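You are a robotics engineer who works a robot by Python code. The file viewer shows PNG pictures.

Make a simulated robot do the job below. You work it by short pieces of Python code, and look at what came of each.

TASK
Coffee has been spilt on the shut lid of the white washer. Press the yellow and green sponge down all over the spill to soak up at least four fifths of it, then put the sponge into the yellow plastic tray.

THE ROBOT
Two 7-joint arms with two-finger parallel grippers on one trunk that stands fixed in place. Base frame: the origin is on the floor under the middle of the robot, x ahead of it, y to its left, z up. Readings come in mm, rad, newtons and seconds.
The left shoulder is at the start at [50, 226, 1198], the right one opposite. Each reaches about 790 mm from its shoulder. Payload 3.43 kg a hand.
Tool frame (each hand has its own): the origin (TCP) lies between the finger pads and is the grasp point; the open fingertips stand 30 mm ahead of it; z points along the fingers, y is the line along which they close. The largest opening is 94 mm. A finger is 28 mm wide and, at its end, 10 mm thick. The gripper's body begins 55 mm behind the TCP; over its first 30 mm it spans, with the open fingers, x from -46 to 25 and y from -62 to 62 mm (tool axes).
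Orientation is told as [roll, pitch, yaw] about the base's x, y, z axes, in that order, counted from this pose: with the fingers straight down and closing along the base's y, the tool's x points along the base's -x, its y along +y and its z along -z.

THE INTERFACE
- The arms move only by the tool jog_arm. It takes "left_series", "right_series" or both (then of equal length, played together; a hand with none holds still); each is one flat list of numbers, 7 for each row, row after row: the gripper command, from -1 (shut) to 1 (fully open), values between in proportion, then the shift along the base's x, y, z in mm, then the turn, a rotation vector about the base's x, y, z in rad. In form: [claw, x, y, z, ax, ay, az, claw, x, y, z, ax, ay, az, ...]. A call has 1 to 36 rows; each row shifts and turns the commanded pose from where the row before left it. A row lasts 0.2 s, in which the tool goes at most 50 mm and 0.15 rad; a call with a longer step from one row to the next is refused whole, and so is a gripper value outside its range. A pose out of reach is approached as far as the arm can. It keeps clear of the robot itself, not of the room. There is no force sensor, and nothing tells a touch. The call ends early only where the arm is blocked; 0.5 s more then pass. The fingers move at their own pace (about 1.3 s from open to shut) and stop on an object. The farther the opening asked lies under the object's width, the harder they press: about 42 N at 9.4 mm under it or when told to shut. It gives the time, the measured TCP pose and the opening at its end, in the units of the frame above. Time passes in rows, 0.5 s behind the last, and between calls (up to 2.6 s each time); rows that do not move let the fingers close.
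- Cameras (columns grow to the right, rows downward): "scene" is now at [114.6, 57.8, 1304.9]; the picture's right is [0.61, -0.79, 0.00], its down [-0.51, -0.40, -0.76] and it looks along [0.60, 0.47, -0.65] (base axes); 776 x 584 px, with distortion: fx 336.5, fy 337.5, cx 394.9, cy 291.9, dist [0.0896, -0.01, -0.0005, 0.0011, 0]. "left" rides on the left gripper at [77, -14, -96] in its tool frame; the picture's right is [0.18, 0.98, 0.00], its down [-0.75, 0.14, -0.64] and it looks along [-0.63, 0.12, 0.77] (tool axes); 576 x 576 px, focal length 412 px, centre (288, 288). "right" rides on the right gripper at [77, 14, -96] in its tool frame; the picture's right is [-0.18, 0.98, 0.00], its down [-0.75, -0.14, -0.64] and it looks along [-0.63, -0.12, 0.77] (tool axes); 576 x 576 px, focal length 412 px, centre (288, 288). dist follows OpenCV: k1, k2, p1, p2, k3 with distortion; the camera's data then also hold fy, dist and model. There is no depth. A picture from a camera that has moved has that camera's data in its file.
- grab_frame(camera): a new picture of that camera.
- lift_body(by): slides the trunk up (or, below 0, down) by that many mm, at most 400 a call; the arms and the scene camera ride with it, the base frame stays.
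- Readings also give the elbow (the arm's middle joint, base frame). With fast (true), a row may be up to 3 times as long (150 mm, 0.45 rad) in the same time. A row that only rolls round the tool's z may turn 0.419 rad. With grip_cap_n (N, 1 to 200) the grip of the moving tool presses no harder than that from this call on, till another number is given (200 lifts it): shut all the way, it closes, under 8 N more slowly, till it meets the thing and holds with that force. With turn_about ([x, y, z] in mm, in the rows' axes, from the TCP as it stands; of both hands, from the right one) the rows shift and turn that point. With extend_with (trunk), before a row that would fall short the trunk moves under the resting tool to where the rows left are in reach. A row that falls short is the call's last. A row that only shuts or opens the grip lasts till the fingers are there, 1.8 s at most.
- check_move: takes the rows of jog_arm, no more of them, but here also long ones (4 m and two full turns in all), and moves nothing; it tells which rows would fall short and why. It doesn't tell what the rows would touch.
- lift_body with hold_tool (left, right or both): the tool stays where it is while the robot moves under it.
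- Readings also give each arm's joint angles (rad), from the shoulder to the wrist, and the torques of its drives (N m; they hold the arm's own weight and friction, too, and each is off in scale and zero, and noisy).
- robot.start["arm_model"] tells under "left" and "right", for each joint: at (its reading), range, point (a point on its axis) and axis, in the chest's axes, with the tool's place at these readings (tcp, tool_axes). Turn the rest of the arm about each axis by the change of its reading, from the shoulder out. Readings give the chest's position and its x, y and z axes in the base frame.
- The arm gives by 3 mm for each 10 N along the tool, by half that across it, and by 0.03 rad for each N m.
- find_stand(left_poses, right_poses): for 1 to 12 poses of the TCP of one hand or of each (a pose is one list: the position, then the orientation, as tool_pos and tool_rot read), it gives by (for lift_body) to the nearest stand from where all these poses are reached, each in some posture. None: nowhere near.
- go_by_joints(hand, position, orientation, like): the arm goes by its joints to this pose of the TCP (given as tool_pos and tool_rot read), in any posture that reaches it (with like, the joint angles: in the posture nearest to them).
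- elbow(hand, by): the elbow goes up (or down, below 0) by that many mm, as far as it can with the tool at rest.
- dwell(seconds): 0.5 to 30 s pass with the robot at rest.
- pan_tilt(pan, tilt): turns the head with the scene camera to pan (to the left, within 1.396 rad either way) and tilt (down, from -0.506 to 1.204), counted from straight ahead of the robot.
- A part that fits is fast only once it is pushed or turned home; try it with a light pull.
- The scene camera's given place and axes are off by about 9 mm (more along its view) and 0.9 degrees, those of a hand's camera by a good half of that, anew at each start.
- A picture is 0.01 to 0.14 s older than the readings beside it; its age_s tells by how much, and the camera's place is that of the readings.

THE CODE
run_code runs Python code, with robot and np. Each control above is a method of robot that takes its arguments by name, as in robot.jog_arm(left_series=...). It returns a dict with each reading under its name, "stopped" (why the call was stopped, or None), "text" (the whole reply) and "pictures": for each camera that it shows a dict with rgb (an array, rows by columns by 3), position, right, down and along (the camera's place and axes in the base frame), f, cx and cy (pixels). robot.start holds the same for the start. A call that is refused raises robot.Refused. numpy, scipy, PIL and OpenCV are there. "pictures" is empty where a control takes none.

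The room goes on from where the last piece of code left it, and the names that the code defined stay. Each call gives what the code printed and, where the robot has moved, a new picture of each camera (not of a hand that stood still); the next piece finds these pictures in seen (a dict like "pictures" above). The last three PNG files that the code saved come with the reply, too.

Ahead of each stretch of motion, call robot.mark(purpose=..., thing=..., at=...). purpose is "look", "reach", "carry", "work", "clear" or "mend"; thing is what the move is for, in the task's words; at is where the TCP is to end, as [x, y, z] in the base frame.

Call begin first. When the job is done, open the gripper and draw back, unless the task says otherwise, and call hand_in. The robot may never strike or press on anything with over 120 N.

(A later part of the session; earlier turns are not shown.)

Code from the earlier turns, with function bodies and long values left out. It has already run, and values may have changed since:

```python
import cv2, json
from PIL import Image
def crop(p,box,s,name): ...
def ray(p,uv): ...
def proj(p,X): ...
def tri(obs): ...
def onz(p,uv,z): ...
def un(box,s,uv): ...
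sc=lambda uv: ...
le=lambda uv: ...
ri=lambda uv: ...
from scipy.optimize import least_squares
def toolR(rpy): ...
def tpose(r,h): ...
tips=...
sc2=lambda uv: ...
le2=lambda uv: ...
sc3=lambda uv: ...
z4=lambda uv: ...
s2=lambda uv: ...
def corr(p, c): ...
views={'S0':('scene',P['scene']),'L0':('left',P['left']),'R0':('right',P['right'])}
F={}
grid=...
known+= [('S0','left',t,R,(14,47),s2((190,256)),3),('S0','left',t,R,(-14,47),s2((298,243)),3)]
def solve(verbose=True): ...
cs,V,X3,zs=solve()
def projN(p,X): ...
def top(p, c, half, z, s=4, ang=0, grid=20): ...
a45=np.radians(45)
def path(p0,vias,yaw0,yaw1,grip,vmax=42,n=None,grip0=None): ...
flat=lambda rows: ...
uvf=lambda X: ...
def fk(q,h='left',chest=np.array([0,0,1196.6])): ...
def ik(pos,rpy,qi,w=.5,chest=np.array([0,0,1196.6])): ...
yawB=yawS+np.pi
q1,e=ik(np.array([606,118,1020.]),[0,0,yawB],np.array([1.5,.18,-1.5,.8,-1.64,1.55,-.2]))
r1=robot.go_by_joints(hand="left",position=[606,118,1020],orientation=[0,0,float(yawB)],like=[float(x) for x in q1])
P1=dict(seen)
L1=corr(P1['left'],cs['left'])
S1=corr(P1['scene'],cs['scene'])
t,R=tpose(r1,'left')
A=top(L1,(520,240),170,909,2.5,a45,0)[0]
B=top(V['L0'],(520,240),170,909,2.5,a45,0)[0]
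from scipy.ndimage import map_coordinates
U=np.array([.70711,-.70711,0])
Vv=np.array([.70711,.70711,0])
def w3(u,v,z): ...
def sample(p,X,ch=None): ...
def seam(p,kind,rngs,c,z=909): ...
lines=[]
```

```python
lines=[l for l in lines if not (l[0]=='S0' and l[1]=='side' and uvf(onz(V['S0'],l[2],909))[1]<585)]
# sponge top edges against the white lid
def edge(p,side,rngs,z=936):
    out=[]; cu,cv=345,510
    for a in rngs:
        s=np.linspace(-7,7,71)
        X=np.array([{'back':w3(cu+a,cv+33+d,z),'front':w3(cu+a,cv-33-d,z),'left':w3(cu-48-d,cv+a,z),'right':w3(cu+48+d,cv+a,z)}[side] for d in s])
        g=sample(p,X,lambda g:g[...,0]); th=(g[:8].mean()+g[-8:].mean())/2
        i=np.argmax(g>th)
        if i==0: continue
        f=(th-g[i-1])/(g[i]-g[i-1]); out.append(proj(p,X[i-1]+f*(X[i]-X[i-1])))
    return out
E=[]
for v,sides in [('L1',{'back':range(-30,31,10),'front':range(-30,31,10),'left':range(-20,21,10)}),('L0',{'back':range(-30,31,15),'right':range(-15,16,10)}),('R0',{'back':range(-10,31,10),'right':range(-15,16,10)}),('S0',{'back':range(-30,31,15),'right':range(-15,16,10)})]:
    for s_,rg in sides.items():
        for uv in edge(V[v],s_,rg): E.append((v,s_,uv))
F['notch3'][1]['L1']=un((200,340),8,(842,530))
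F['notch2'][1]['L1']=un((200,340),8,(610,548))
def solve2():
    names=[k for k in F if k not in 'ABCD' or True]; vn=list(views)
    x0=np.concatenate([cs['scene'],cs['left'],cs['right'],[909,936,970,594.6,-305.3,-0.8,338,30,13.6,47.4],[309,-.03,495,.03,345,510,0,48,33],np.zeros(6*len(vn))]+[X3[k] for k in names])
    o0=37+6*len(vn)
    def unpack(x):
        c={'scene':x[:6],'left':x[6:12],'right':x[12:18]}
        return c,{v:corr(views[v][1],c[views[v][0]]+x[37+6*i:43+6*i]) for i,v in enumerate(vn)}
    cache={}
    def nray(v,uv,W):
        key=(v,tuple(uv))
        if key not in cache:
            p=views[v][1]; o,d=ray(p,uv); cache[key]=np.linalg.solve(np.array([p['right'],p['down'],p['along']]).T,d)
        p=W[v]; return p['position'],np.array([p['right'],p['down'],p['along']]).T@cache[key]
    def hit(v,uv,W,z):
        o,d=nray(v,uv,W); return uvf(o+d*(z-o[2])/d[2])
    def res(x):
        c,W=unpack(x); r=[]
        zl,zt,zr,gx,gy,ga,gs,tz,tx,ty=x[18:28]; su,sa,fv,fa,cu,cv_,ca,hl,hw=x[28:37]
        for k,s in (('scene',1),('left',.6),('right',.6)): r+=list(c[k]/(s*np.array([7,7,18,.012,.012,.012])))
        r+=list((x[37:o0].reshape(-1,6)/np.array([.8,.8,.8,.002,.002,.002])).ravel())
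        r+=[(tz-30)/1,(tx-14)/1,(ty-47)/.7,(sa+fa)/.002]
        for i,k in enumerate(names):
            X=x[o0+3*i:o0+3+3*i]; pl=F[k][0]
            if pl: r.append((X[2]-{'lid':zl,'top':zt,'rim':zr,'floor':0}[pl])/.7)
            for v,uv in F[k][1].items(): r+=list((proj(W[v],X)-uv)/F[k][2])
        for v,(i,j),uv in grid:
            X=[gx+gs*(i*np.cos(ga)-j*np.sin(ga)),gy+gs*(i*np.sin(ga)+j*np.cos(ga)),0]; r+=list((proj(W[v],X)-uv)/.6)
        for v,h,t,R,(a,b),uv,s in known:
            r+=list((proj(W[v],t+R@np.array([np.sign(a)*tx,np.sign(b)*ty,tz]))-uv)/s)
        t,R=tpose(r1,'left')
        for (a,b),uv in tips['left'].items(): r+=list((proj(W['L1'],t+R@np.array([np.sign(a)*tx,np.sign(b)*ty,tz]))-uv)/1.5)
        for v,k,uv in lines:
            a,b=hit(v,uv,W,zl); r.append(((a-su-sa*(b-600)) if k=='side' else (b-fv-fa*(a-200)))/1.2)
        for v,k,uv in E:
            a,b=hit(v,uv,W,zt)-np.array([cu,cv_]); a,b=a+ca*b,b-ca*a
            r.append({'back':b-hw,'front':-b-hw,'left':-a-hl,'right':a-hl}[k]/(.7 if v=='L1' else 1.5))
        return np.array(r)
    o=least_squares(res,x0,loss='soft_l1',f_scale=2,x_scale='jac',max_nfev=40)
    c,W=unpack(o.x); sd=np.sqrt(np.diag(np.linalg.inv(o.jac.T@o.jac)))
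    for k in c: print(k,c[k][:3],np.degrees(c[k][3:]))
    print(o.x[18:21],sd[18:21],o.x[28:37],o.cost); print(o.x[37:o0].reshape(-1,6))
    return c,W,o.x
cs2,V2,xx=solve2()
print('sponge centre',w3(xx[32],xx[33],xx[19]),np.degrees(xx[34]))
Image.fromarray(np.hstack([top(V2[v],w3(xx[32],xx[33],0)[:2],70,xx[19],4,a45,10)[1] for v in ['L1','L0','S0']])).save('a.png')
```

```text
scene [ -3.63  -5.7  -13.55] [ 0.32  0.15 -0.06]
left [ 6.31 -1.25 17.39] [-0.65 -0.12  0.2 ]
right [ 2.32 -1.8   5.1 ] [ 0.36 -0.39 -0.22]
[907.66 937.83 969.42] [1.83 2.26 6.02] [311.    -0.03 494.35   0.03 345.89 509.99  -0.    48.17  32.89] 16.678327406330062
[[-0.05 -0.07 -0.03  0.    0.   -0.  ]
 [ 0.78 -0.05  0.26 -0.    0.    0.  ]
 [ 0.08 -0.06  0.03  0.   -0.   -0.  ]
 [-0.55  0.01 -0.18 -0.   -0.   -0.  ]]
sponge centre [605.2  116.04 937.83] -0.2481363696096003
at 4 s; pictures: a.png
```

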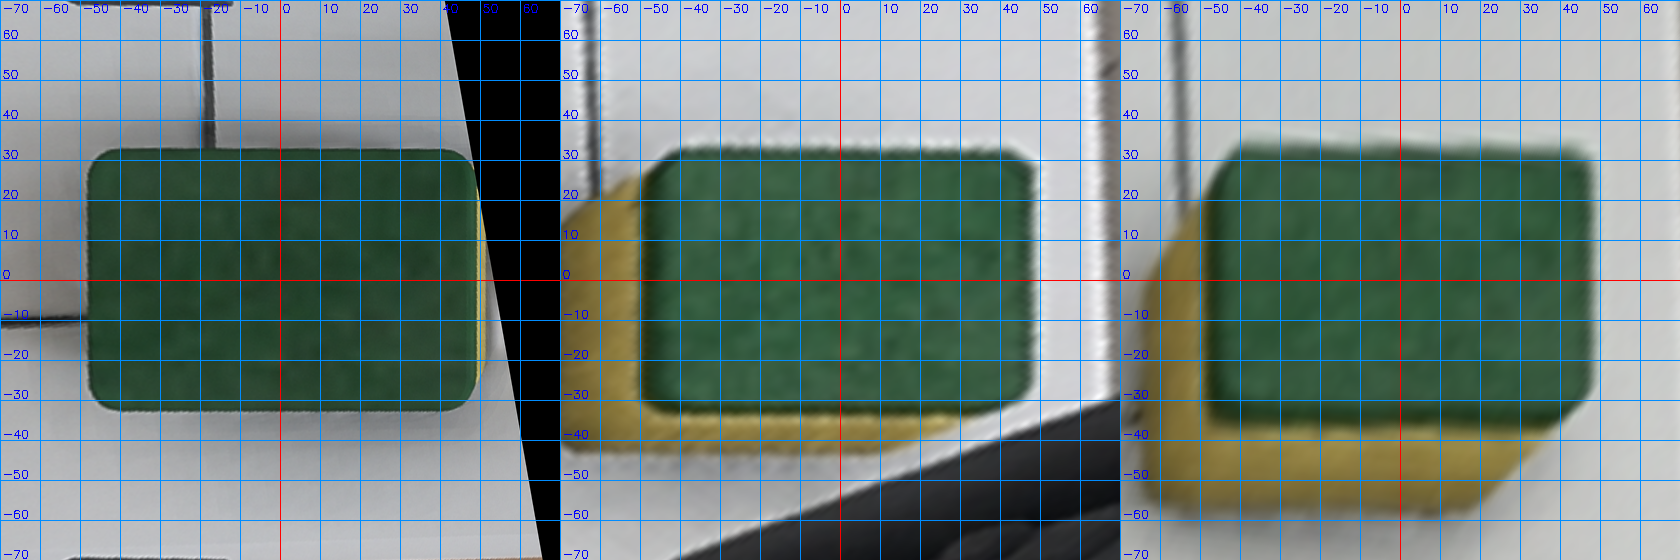

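```python
cmd=np.array([606,118,1020.]); tgt=np.array([604.7,115.8,949.])
rows=path(cmd,[tgt],0,0.004,1,vmax=20)+[[1,0,0,0,0,0,0],[-1,0,0,0,0,0,0]]
c=robot.check_move(left_series=flat(rows)); print(len(rows),c['text'])
if 'short' not in c['text'] or 'no row' in c['text'].lower():
    robot.mark(purpose="reach",thing="yellow and green sponge",at=[605,116,949])
    r2=robot.jog_arm(left_series=flat(rows),grip_cap_n=25); cmd=tgt.copy(); print(r2['text'])
```

```text
7 every row is in reach
clock: 9.0
left_tool_pos: [605.9, 116.6, 949.5]
left_tool_rot: [0.004, -0.004, 2.349]
left_grip_width: 28.8
left_joint angles: [1.463, 0.182, -1.555, 0.766, -1.639, 1.496, -0.208]
left_joint torques: [16.46, -0.13, 3.74, 0.15, 0.0, 0.07, -0.04]
left_elbow: [352.6, 260.8, 1162.6]
right_tool_pos: [345.3, 26.5, 1237.4]
right_tool_rot: [0.001, 0.002, -0.001]
right_grip_width: 94.0
right_joint angles: [2.08, 0.162, -1.384, 1.566, -1.054, 1.815, -1.625]
right_joint torques: [10.83, 1.9, 5.72, -1.89, -0.08, 0.08, 0.01]
right_elbow: [314.7, -252.1, 1346.8]
left joints allow a turn about the tool's z of: [2.793, -3.142]
trunk travel left (down, up): [-225.0, 42.0]
chest position: [-0.7, -0.2, 1196.3]
chest axes: [[1.0, 0.0, 0.0002], [0.0, 1.0, 0.0002], [-0.0002, -0.0002, 1.0]]
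head pan, tilt: [0.66, 0.705]
at 9 s; pictures: scene, left
```

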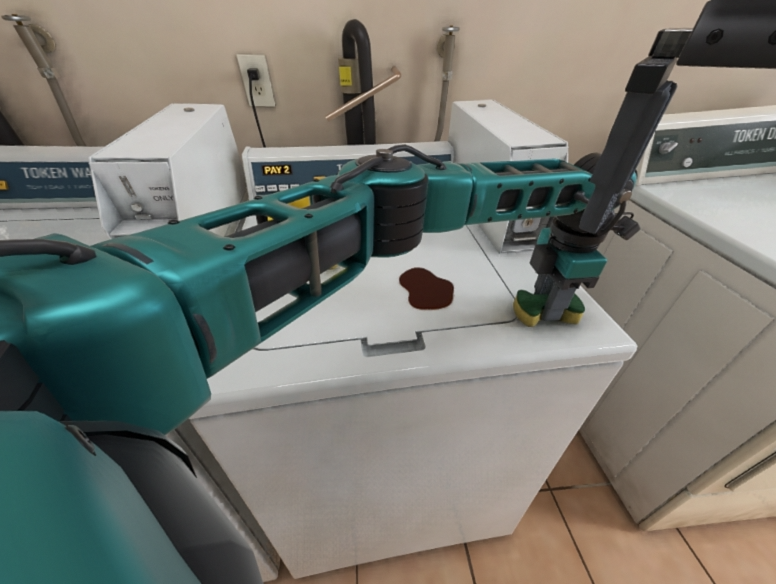

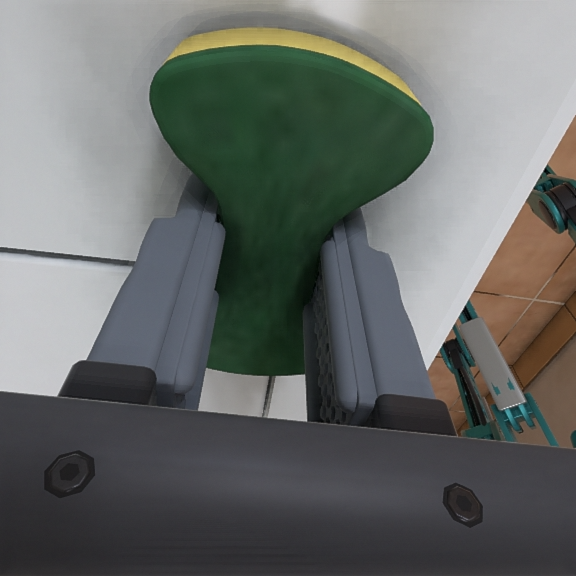

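```python
crop(seen['scene'],(490,240,630,350),7,'a.png')
G=2*52/94-1
robot.mark(purpose="mend",thing="yellow and green sponge",at=[605,116,949])
r3=robot.jog_arm(left_series=flat([[G,0,0,0,0,0,0]])); print(r3['text'])
```

```text
clock: 9.8
left_tool_pos: [605.4, 118.3, 950.3]
left_tool_rot: [0.004, -0.006, 2.349]
left_grip_width: 52.7
left_joint angles: [1.463, 0.18, -1.555, 0.761, -1.639, 1.496, -0.211]
left_joint torques: [17.28, -0.2, 4.34, 0.16, -0.03, 0.03, -0.02]
left_elbow: [351.4, 257.7, 1163.5]
right_tool_pos: [345.4, 26.6, 1237.4]
right_tool_rot: [0.001, 0.002, -0.001]
right_grip_width: 94.0
right_joint angles: [2.08, 0.162, -1.384, 1.566, -1.054, 1.815, -1.625]
right_joint torques: [10.67, 2.14, 5.52, -1.75, -0.06, 0.01, 0.0]
right_elbow: [314.7, -252.1, 1346.8]
left joints allow a turn about the tool's z of: [2.793, -3.142]
trunk travel left (down, up): [-225.0, 42.0]
chest position: [-0.5, -0.1, 1196.2]
chest axes: [[1.0, 0.0, 0.0], [0.0, 1.0, 0.0], [0.0, 0.0, 1.0]]
head pan, tilt: [0.66, 0.705]
at 10 s; pictures: scene, left, a.png
```

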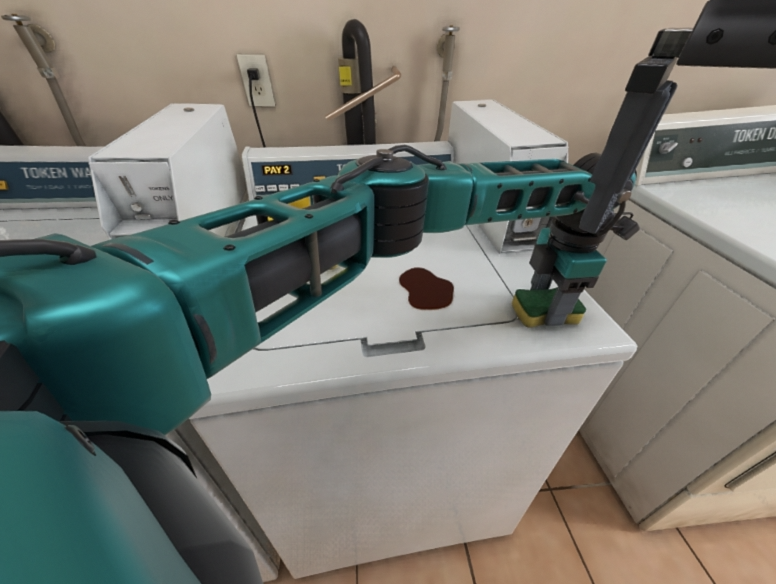

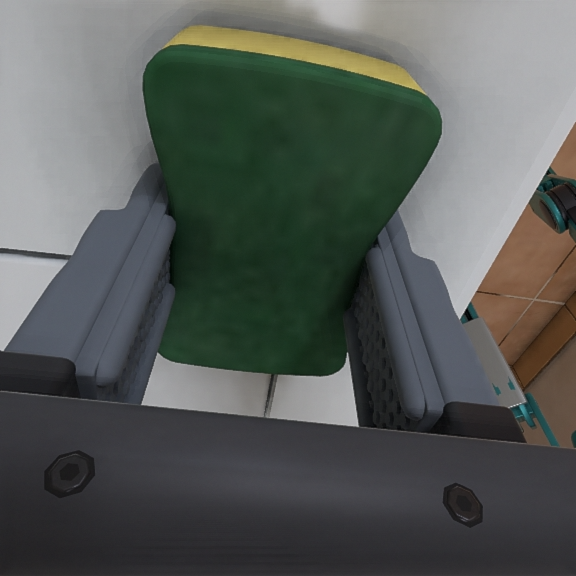

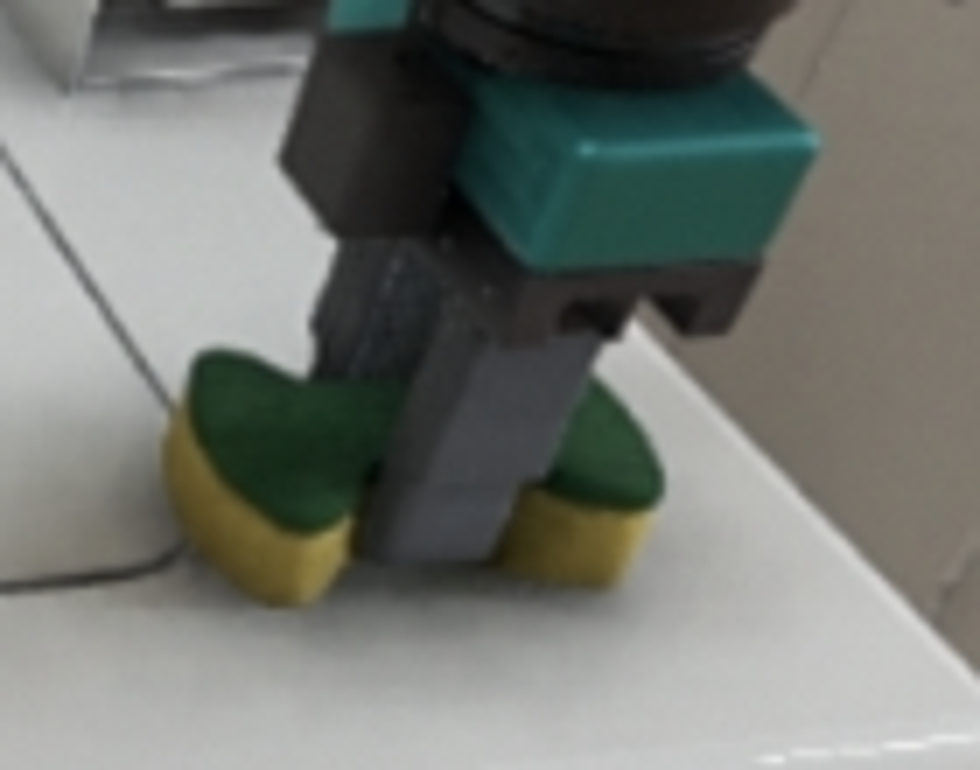

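```python
ZL=907.7
def spillmask(p,s=2,c=(536,316),half=110):
    im,_,X=top(p,c,half,ZL,s,a45,0)
    m=(im[...,1]<90)&(im[...,0].astype(int)>im[...,1]+8)
    return m,X,im
m,X,im=spillmask(V2['L0']); n,l,st,ce=cv2.connectedComponentsWithStats(m.astype('u1')); m0=l==1+np.argmax(st[1:,4])
Q=np.array(uvf(X[m0].T)).T; print(Q.min(0),Q.max(0),len(Q)/4)
def cover(cs_,hl=47,hw=27):
    c=np.zeros(len(Q),bool)
    for u,v in cs_: c|=(abs(Q[:,0]-u)<hl)&(abs(Q[:,1]-v)<hw)
    return c.mean()
v0,v1=Q[:,1].min(),Q[:,1].max()
vs=[v0+22,(v0+v1)/2,v1-22]; PR=[]
for v in vs:
    b=abs(Q[:,1]-v)<21; PR.append(((Q[b,0].min()+Q[b,0].max())/2,v))
print(PR,cover(PR),cover(PR,44,24),[w3(u,v,0) for u,v in PR])
p1=w3(*PR[0],0)
def hop(a,b,zb,h,n=None,vmax=35):
    # rounded hop: straight up, over, straight down
    a=np.array(a,float); b=np.array([b[0],b[1],zb],float)
    t=np.linspace(0,1,200); sm=lambda x:(lambda y:y*y*(3-2*y))(np.clip(x,0,1))
    D=np.zeros((200,3)); D[:,:2]=a[:2]+sm((t-.12)/.76)[:,None]*(b-a)[:2]
    D[:,2]=a[2]+(h-a[2])*sm(t/.35)+(zb-h)*sm((t-.62)/.38)
    if n is None:
        n=4
        while True:
            Qn=np.array([np.interp(np.linspace(0,1,n+1),t,D[:,i]) for i in range(3)]).T
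            if np.linalg.norm(np.diff(Qn,axis=0),axis=1).max()<vmax: break
            n+=1
    Qn=np.array([np.interp(np.linspace(0,1,n+1),t,D[:,i]) for i in range(3)]).T
    return [[G,*d,0,0,0] for d in np.diff(Qn,axis=0)]
rows=hop(cmd,p1,956,990)+[[G,0,0,-6,0,0,0],[G,0,0,-4,0,0,0],[G,0,0,-2.5,0,0,0]]+[[G,0,0,0,0,0,0]]*5
print(len(rows),cmd+np.cumsum(np.array(rows)[:,1:4],0)); print(robot.check_move(left_series=flat(rows))['text'])
```

```text
[111.31 542.2 ] [211.81 668.7 ] 9331.75
[(np.float64(164.06191848460912), np.float64(564.1997778002705)), (np.float64(161.8119400622126), np.float64(605.449171229862)), (np.float64(154.562009590046), np.float64(646.6985646594535))] 0.9931149034211161 0.9788892758592975 [array([514.96, 282.94,   0.  ]), array([542.54, 313.7 ,   0.  ]), array([566.58, 347.99,   0.  ])]
19 [[604.7  115.8  955.86]
 [603.01 118.94 970.7 ]
 [595.28 133.34 984.88]
 [582.95 156.32 990.  ]
 [567.84 184.45 990.  ]
 [551.82 214.29 990.  ]
 [536.72 242.42 989.81]
 [524.38 265.4  983.4 ]
 [516.65 279.8  971.9 ]
 [514.96 282.94 960.91]
 [514.96 282.94 956.  ]
 [514.96 282.94 950.  ]
 [514.96 282.94 946.  ]
 [514.96 282.94 943.5 ]
 [514.96 282.94 943.5 ]
 [514.96 282.94 943.5 ]
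 [514.96 282.94 943.5 ]
 [514.96 282.94 943.5 ]
 [514.96 282.94 943.5 ]]
every row is in reach
at 10 s; pictures: scene
```

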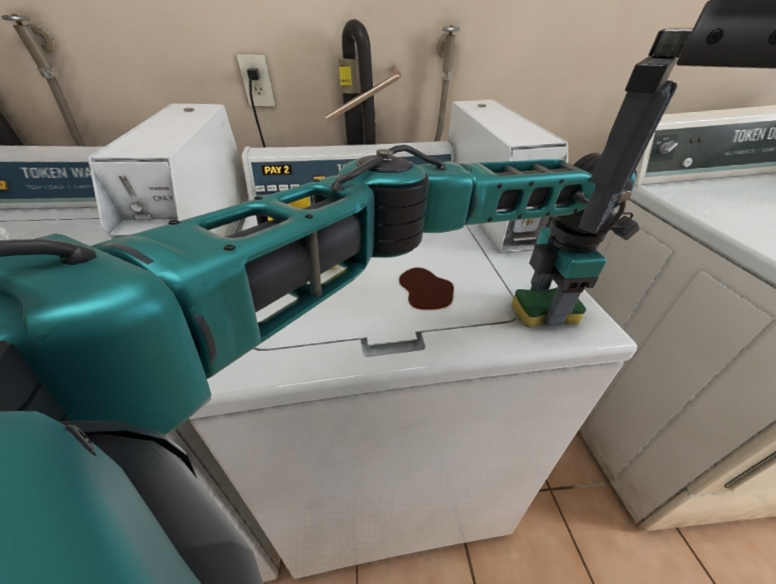

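```python
rows=hop(cmd,p1,962,990)
robot.mark(purpose="carry",thing="yellow and green sponge",at=[515,283,962])
r4=robot.jog_arm(left_series=flat(rows)); cmd=cmd+np.array(rows)[:,1:4].sum(0); print(cmd,r4['text'])
crop(robot.grab_frame(camera='scene')['pictures']['scene'],(360,210,510,340),7,'a.png')
```

```text
[514.96 282.94 962.  ] clock: 12.4
left_tool_pos: [515.1, 282.0, 962.9]
left_tool_rot: [-0.002, 0.0, 2.35]
left_grip_width: 52.7
left_joint angles: [1.456, 0.841, -1.538, 1.47, -1.642, 1.51, -0.162]
left_joint torques: [13.37, 0.41, 6.34, 0.06, -0.01, 0.03, -0.03]
left_elbow: [269.7, 442.2, 1168.8]
right_tool_pos: [345.5, 26.6, 1237.4]
right_tool_rot: [0.001, 0.002, -0.001]
right_grip_width: 94.0
right_joint angles: [2.08, 0.162, -1.384, 1.566, -1.054, 1.815, -1.625]
right_joint torques: [10.86, 1.76, 5.52, -1.52, -0.05, 0.04, 0.0]
right_elbow: [314.7, -252.1, 1346.8]
left joints allow a turn about the tool's z of: [2.793, -3.142]
trunk travel left (down, up): [-225.0, 42.0]
chest position: [-0.5, -0.1, 1196.2]
chest axes: [[1.0, 0.0, 0.0], [0.0, 1.0, 0.0], [0.0, 0.0, 1.0]]
head pan, tilt: [0.66, 0.705]
at 12 s; pictures: scene, left, a.png
```

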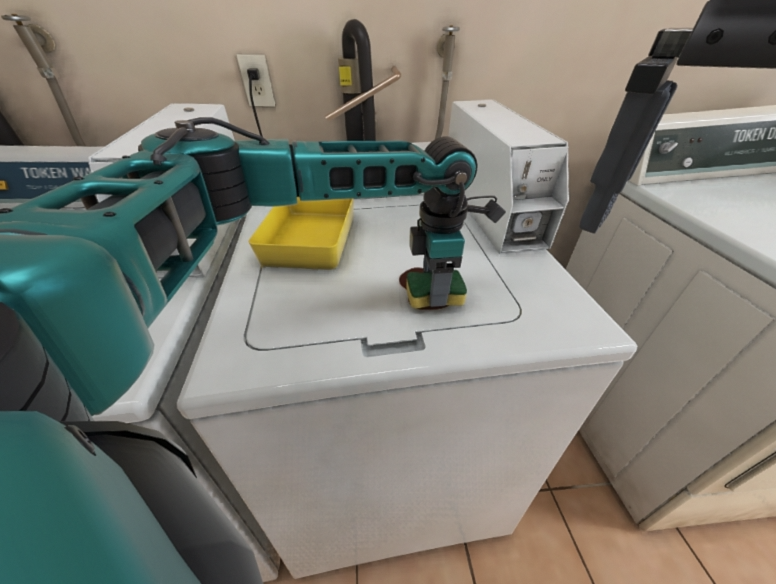

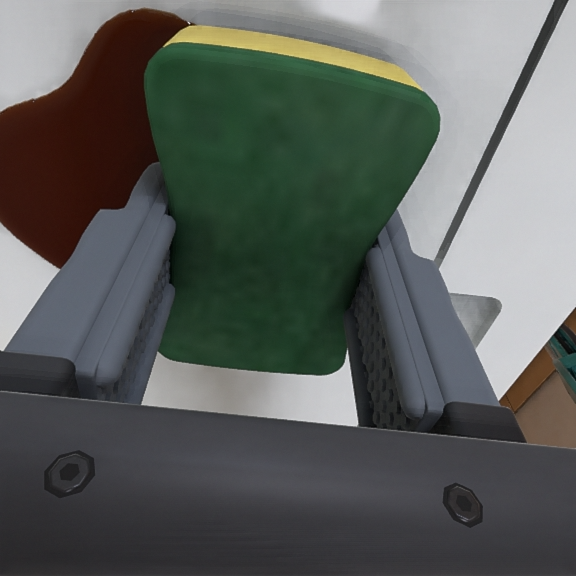

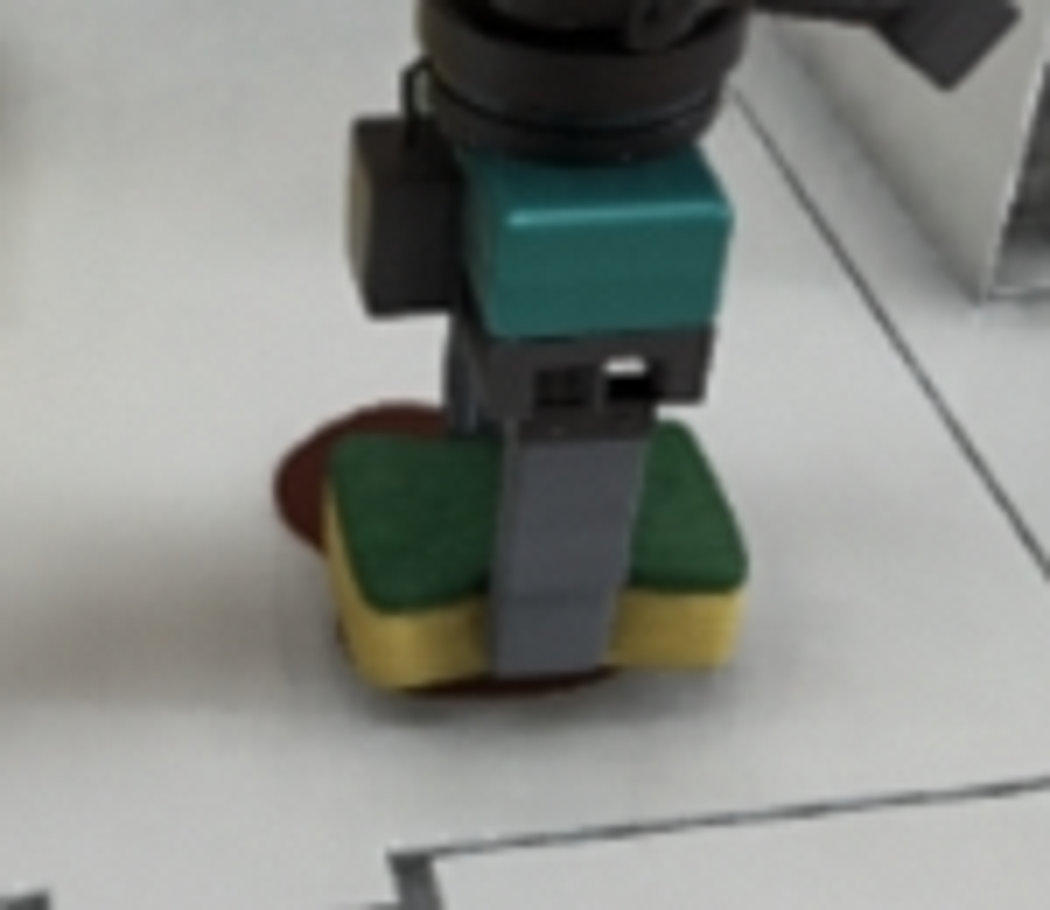

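```python
rows=[[G,0,0,-8,0,0,0],[G,0,0,-6,0,0,0],[G,0,0,-3,0,0,0],[G,0,0,-2,0,0,0]]+[[G,0,0,0,0,0,0]]*6
robot.mark(purpose="work",thing="coffee spill",at=[515,283,943])
r5=robot.jog_arm(left_series=flat(rows)); cmd=cmd+np.array(rows)[:,1:4].sum(0); print(cmd,r5['text'])
crop(robot.grab_frame(camera='scene')['pictures']['scene'],(360,210,510,340),7,'a.png')
```

```text
[514.96 282.94 943.  ] clock: 14.5
left_tool_pos: [515.1, 281.6, 946.8]
left_tool_rot: [-0.002, 0.002, 2.35]
left_grip_width: 53.2
left_joint angles: [1.426, 0.836, -1.545, 1.457, -1.658, 1.478, -0.168]
left_joint torques: [11.1, 0.64, 4.67, 0.0, -0.2, -0.3, 0.0]
left_elbow: [261.6, 438.1, 1162.9]
right_tool_pos: [345.6, 25.9, 1239.1]
right_tool_rot: [0.001, 0.0, -0.001]
right_grip_width: 94.0
right_joint angles: [2.08, 0.162, -1.384, 1.566, -1.054, 1.815, -1.625]
right_joint torques: [10.95, 1.7, 5.61, -1.73, -0.07, 0.08, -0.07]
right_elbow: [309.1, -257.0, 1349.7]
left joints allow a turn about the tool's z of: [2.793, -3.142]
trunk travel left (down, up): [-225.0, 42.0]
chest position: [-0.9, -0.1, 1196.3]
chest axes: [[1.0, 0.0, 0.0007], [0.0, 1.0, 0.0003], [-0.0007, -0.0003, 1.0]]
head pan, tilt: [0.66, 0.705]
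at 15 s; pictures: scene, left, a.png
```

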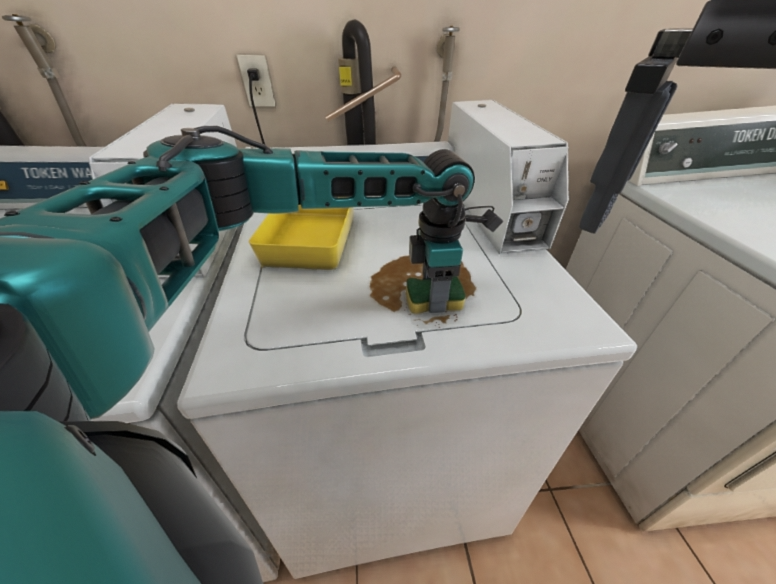

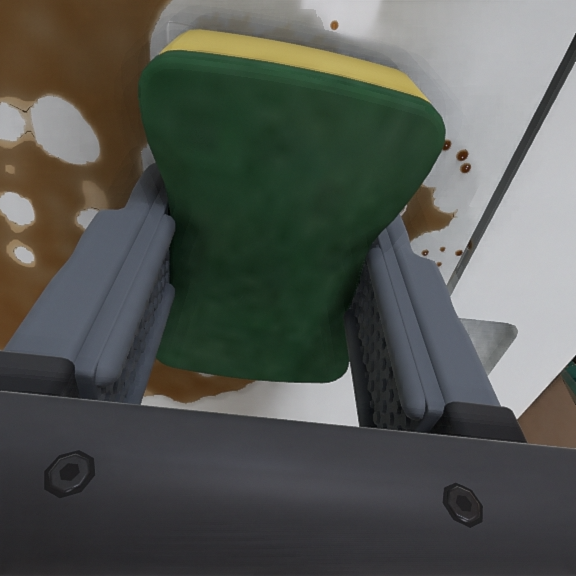

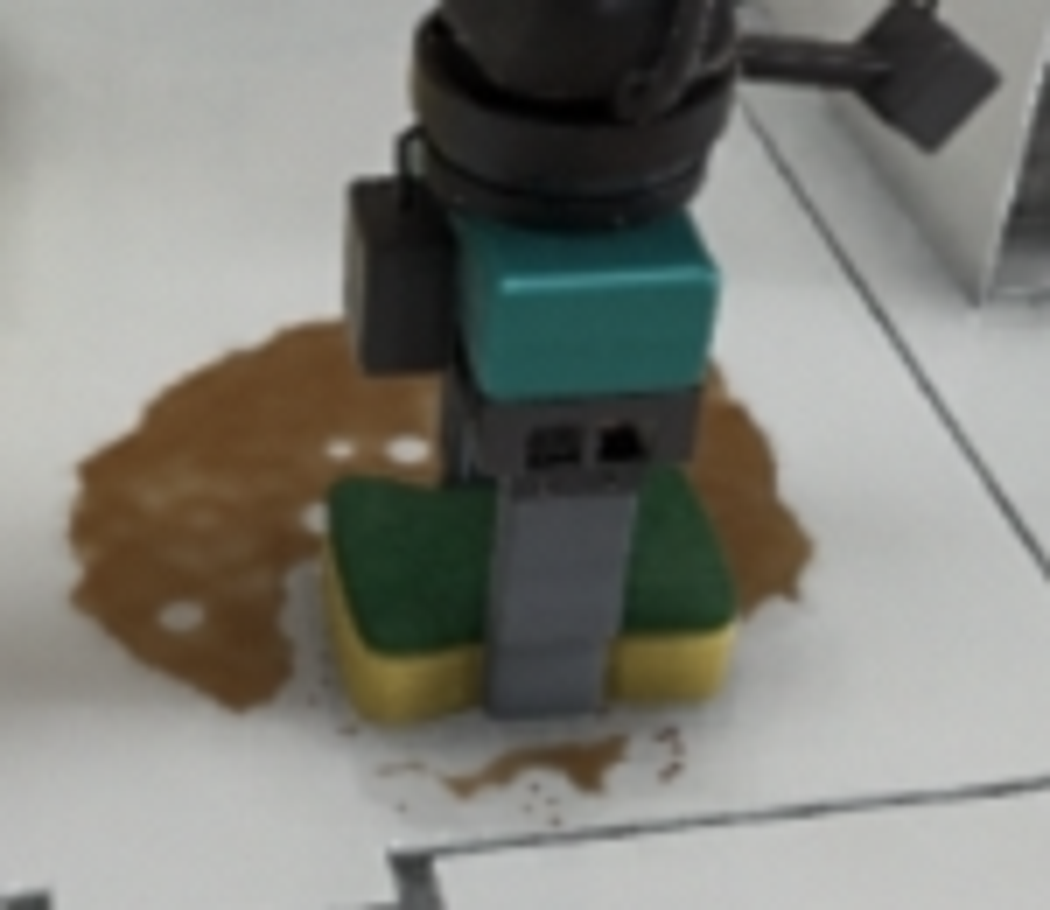

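```python
def cam(name):
    p=robot.grab_frame(camera=name)['pictures'][name]; return corr(p,cs2[name])
Sa=cam('scene'); La=cam('left')
cC=w3(155,610,0)[:2]
Image.fromarray(np.hstack([top(Sa,cC,160,ZL,2.6,a45,20)[1],top(La,cC,160,ZL,2.6,a45,20)[1]])).save('a.png')
crop(La,(0,0,576,440),2,'b.png')
```

```text
at 15 s; pictures: a.png, b.png
```

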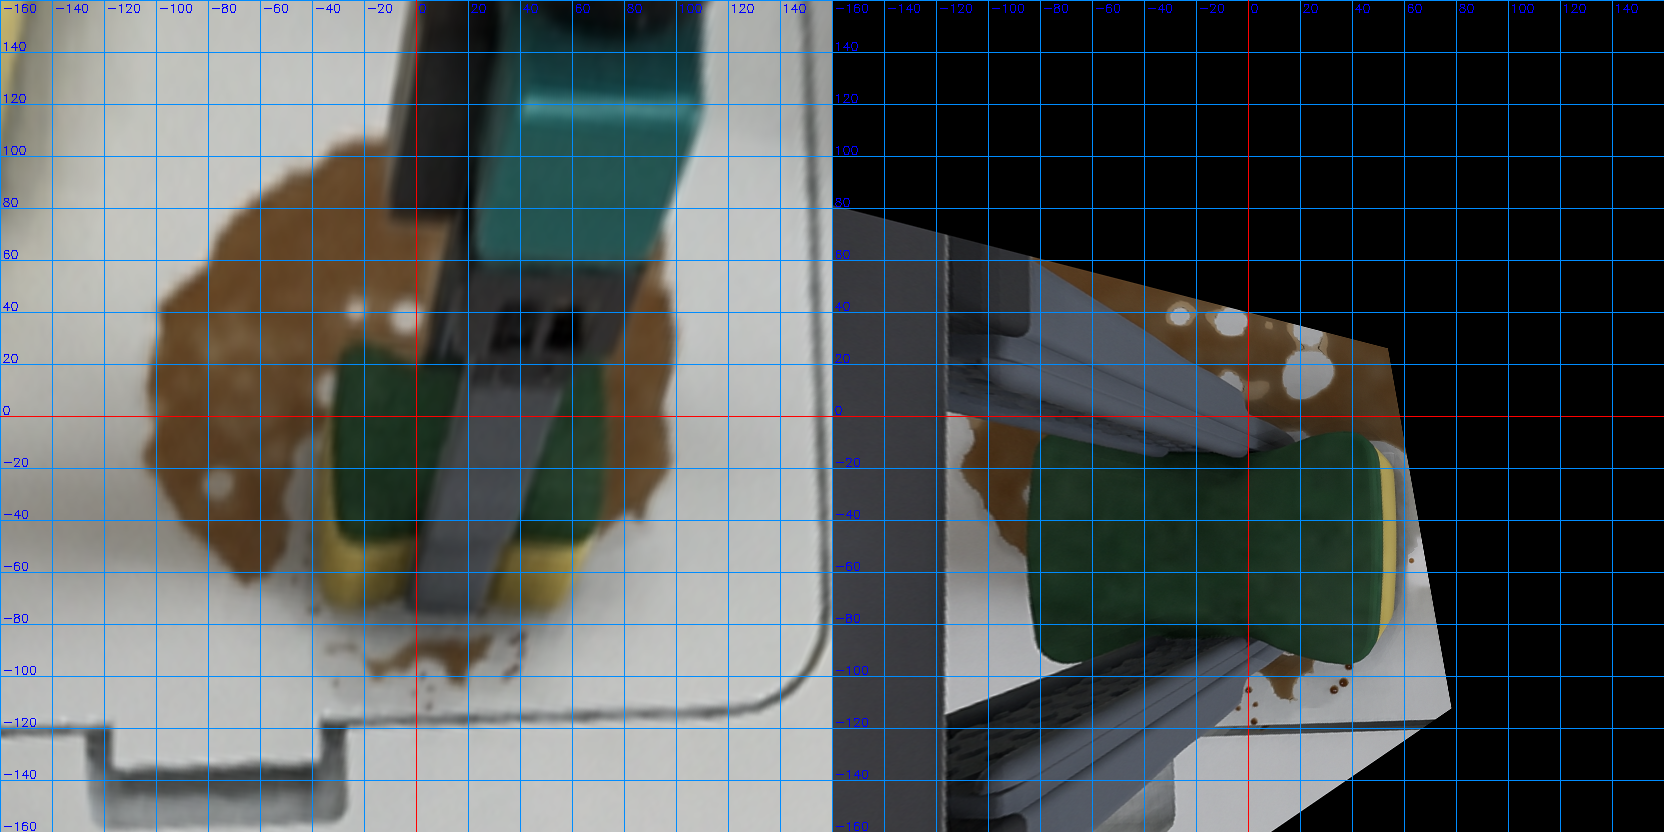

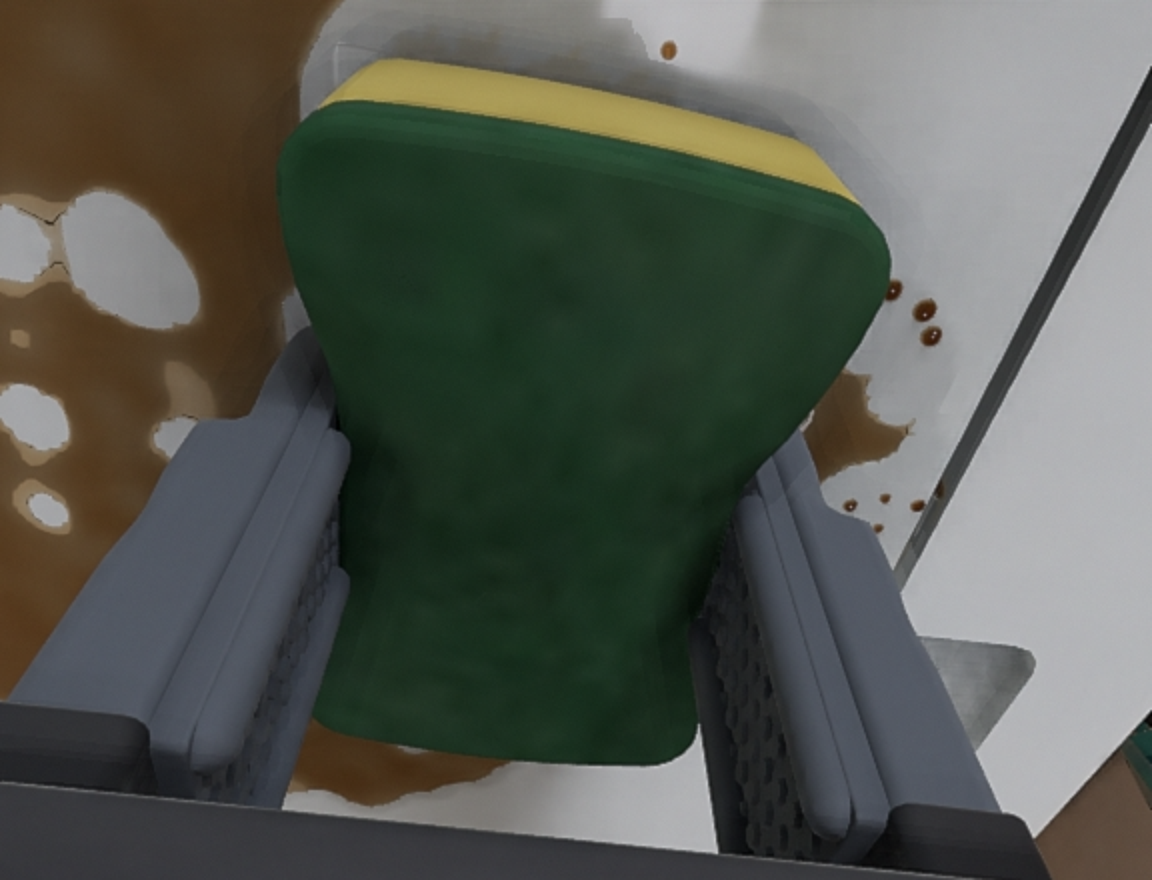

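```python
def dabrows(a,uv,zp=944,h=968,hold=4):
    b=w3(155+uv[0],610+uv[1],0)
    rows=hop(a,b,954,h,vmax=30)
    rows+=[[G,0,0,-(954-zp)*f,0,0,0] for f in (.45,.35,.2)]+[[G,0,0,0,0,0,0]]*hold
    return rows
def run(rows,purpose,thing,**k):
    global cmd
    end=cmd+np.array(rows)[:,1:4].sum(0)
    c=robot.check_move(left_series=flat(rows))['text']
    assert 'every row is in reach' in c,c
    robot.mark(purpose=purpose,thing=thing,at=[float(round(x)) for x in end])
    r=robot.jog_arm(left_series=flat(rows),**k); cmd=end
    print(len(rows),cmd,r['clock'],r['stopped'],r['left_tool_pos'],r['left_tool_rot'],r['left_grip_width'],r['left_joint torques'],r['left_elbow'])
    return r
def look():
    global Sa,La
    Sa=cam('scene'); La=cam('left')
    Image.fromarray(np.hstack([top(Sa,cC,160,ZL,2.6,a45,20)[1],top(La,cC,160,ZL,2.6,a45,20)[1]])).save('a.png')
r6=run(dabrows(cmd,(-62,-30)),'work','coffee spill'); look()
```

```text
12 [475.89 344.36 944.  ] 17.3 None [476.9, 344.4, 947.1] [-0.002, 0.002, 2.348] 53.1 [9.31, 0.82, 4.71, -0.12, -0.11, -0.03, 0.03] [218.0, 478.7, 1169.7]
at 17 s; pictures: scene, left, a.png
```

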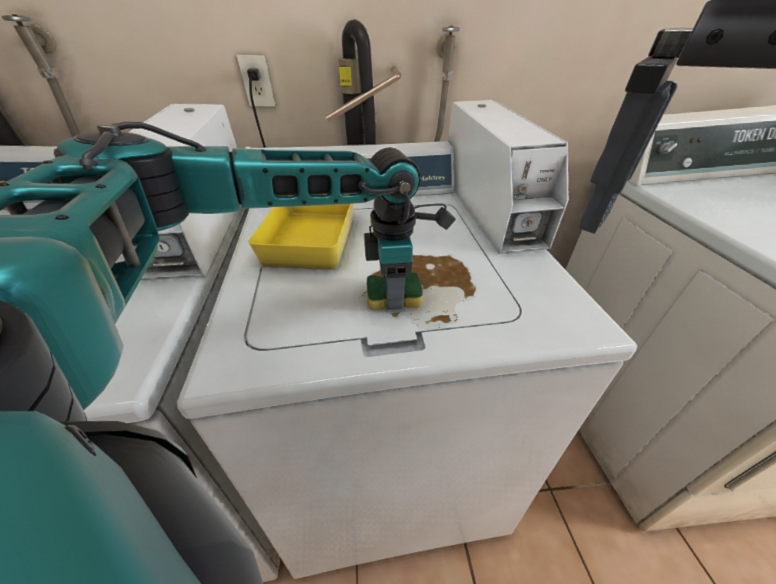

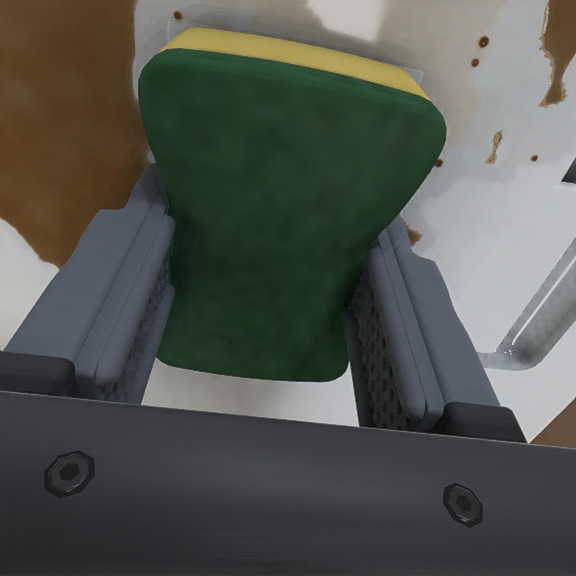

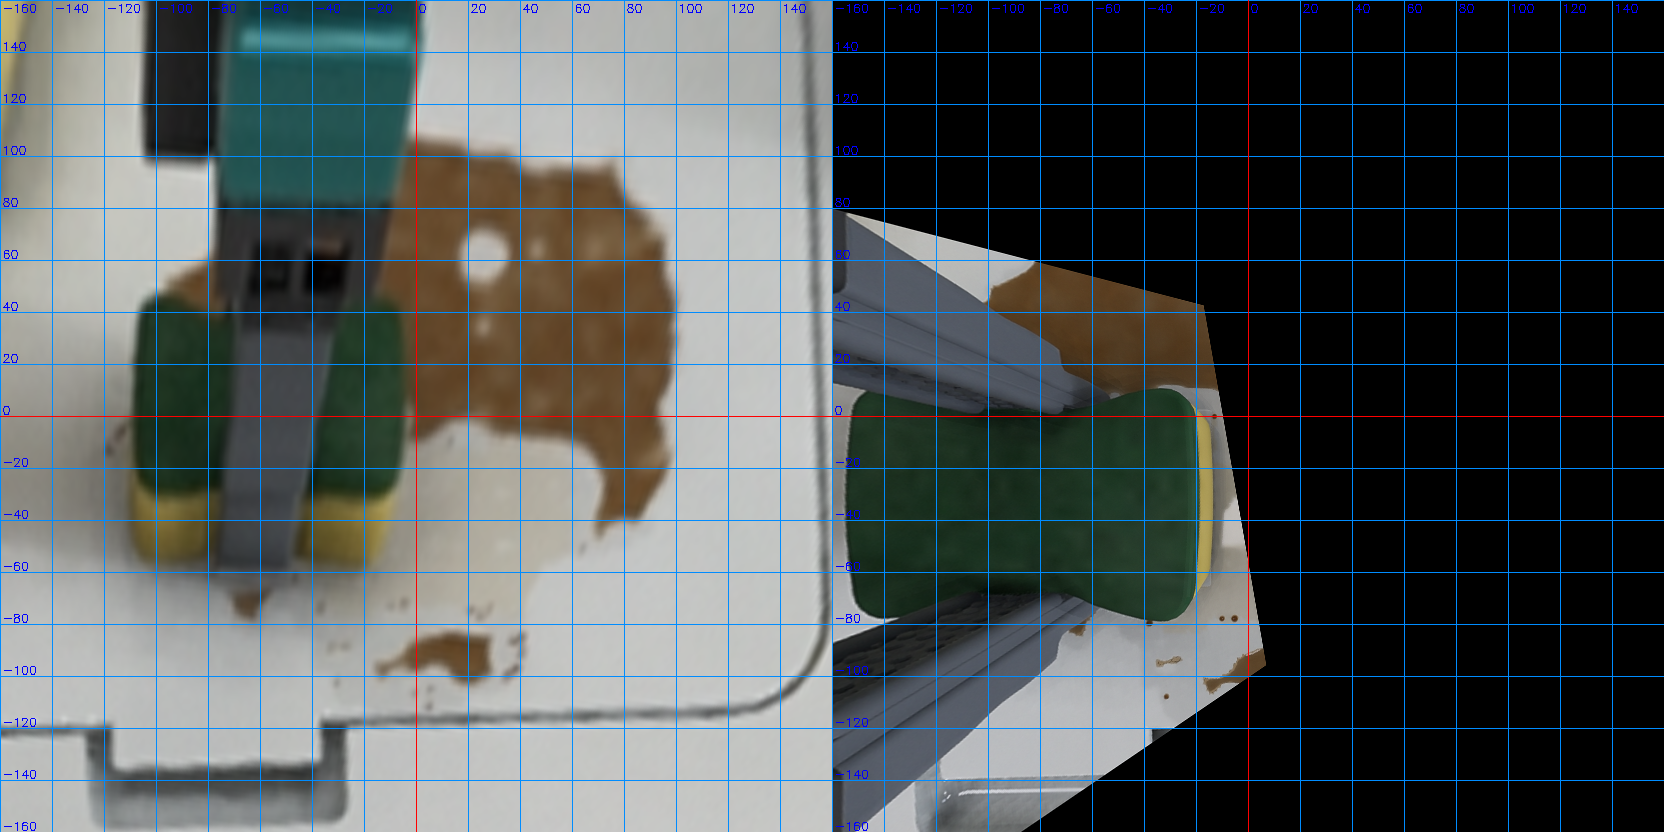

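```python
def dabrows(a,uv,zp=944,h=968,hold=3):
    b=w3(155+uv[0],610+uv[1],0)
    rows=hop(a,b,954,h,vmax=30)
    rows+=[[G,0,0,-(954-zp)*f,0,0,0] for f in (.28,.2,.18,.18,.16)]+[[G,0,0,0,0,0,0]]*hold
    return rows
r7=run(dabrows(cmd,(-56,36)),'work','coffee spill'); look()
```

```text
12 [526.8  386.79 944.  ] 19.7 None [528.1, 387.8, 946.2] [-0.004, 0.005, 2.351] 53.1 [10.38, 1.49, 4.22, 0.46, 0.2, 0.19, -0.01] [245.2, 458.2, 1165.0]
at 20 s; pictures: scene, left, a.png
```

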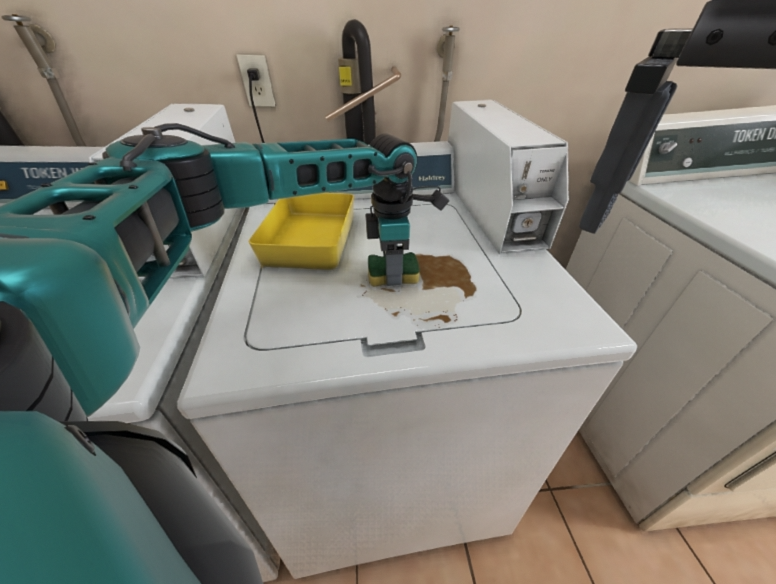

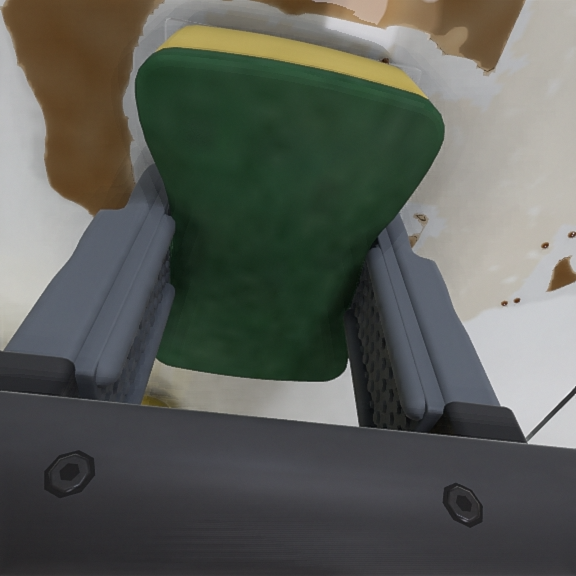

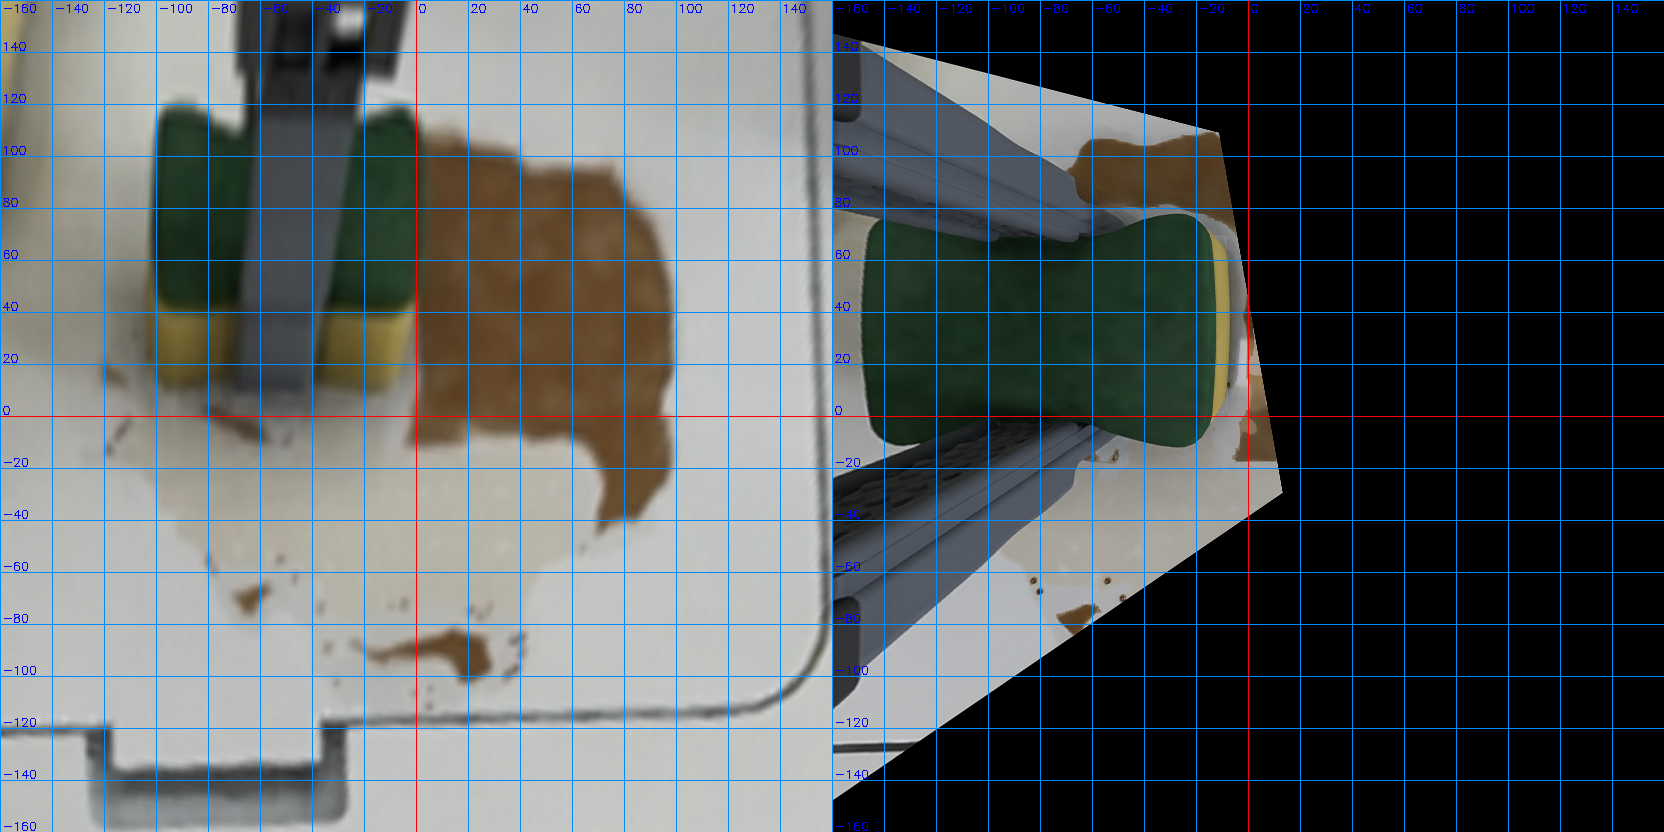

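```python
r8=run(dabrows(cmd,(-24,88)),'work','coffee spill'); look()
for uv in [(52,68),(50,66),(48,64)]:
    print(uv,robot.check_move(left_series=flat(dabrows(cmd,uv)))['text'])
```

```text
12 [586.19 400.93 944.  ] 22.2 None [586.6, 400.7, 947.4] [-0.002, 0.004, 2.351] 53.1 [12.96, 0.43, 3.53, 0.19, 0.03, -0.12, -0.02] [292.2, 404.2, 1163.7]
(52, 68) every row is in reach
(50, 66) every row is in reach
(48, 64) every row is in reach
at 22 s; pictures: scene, left, a.png
```

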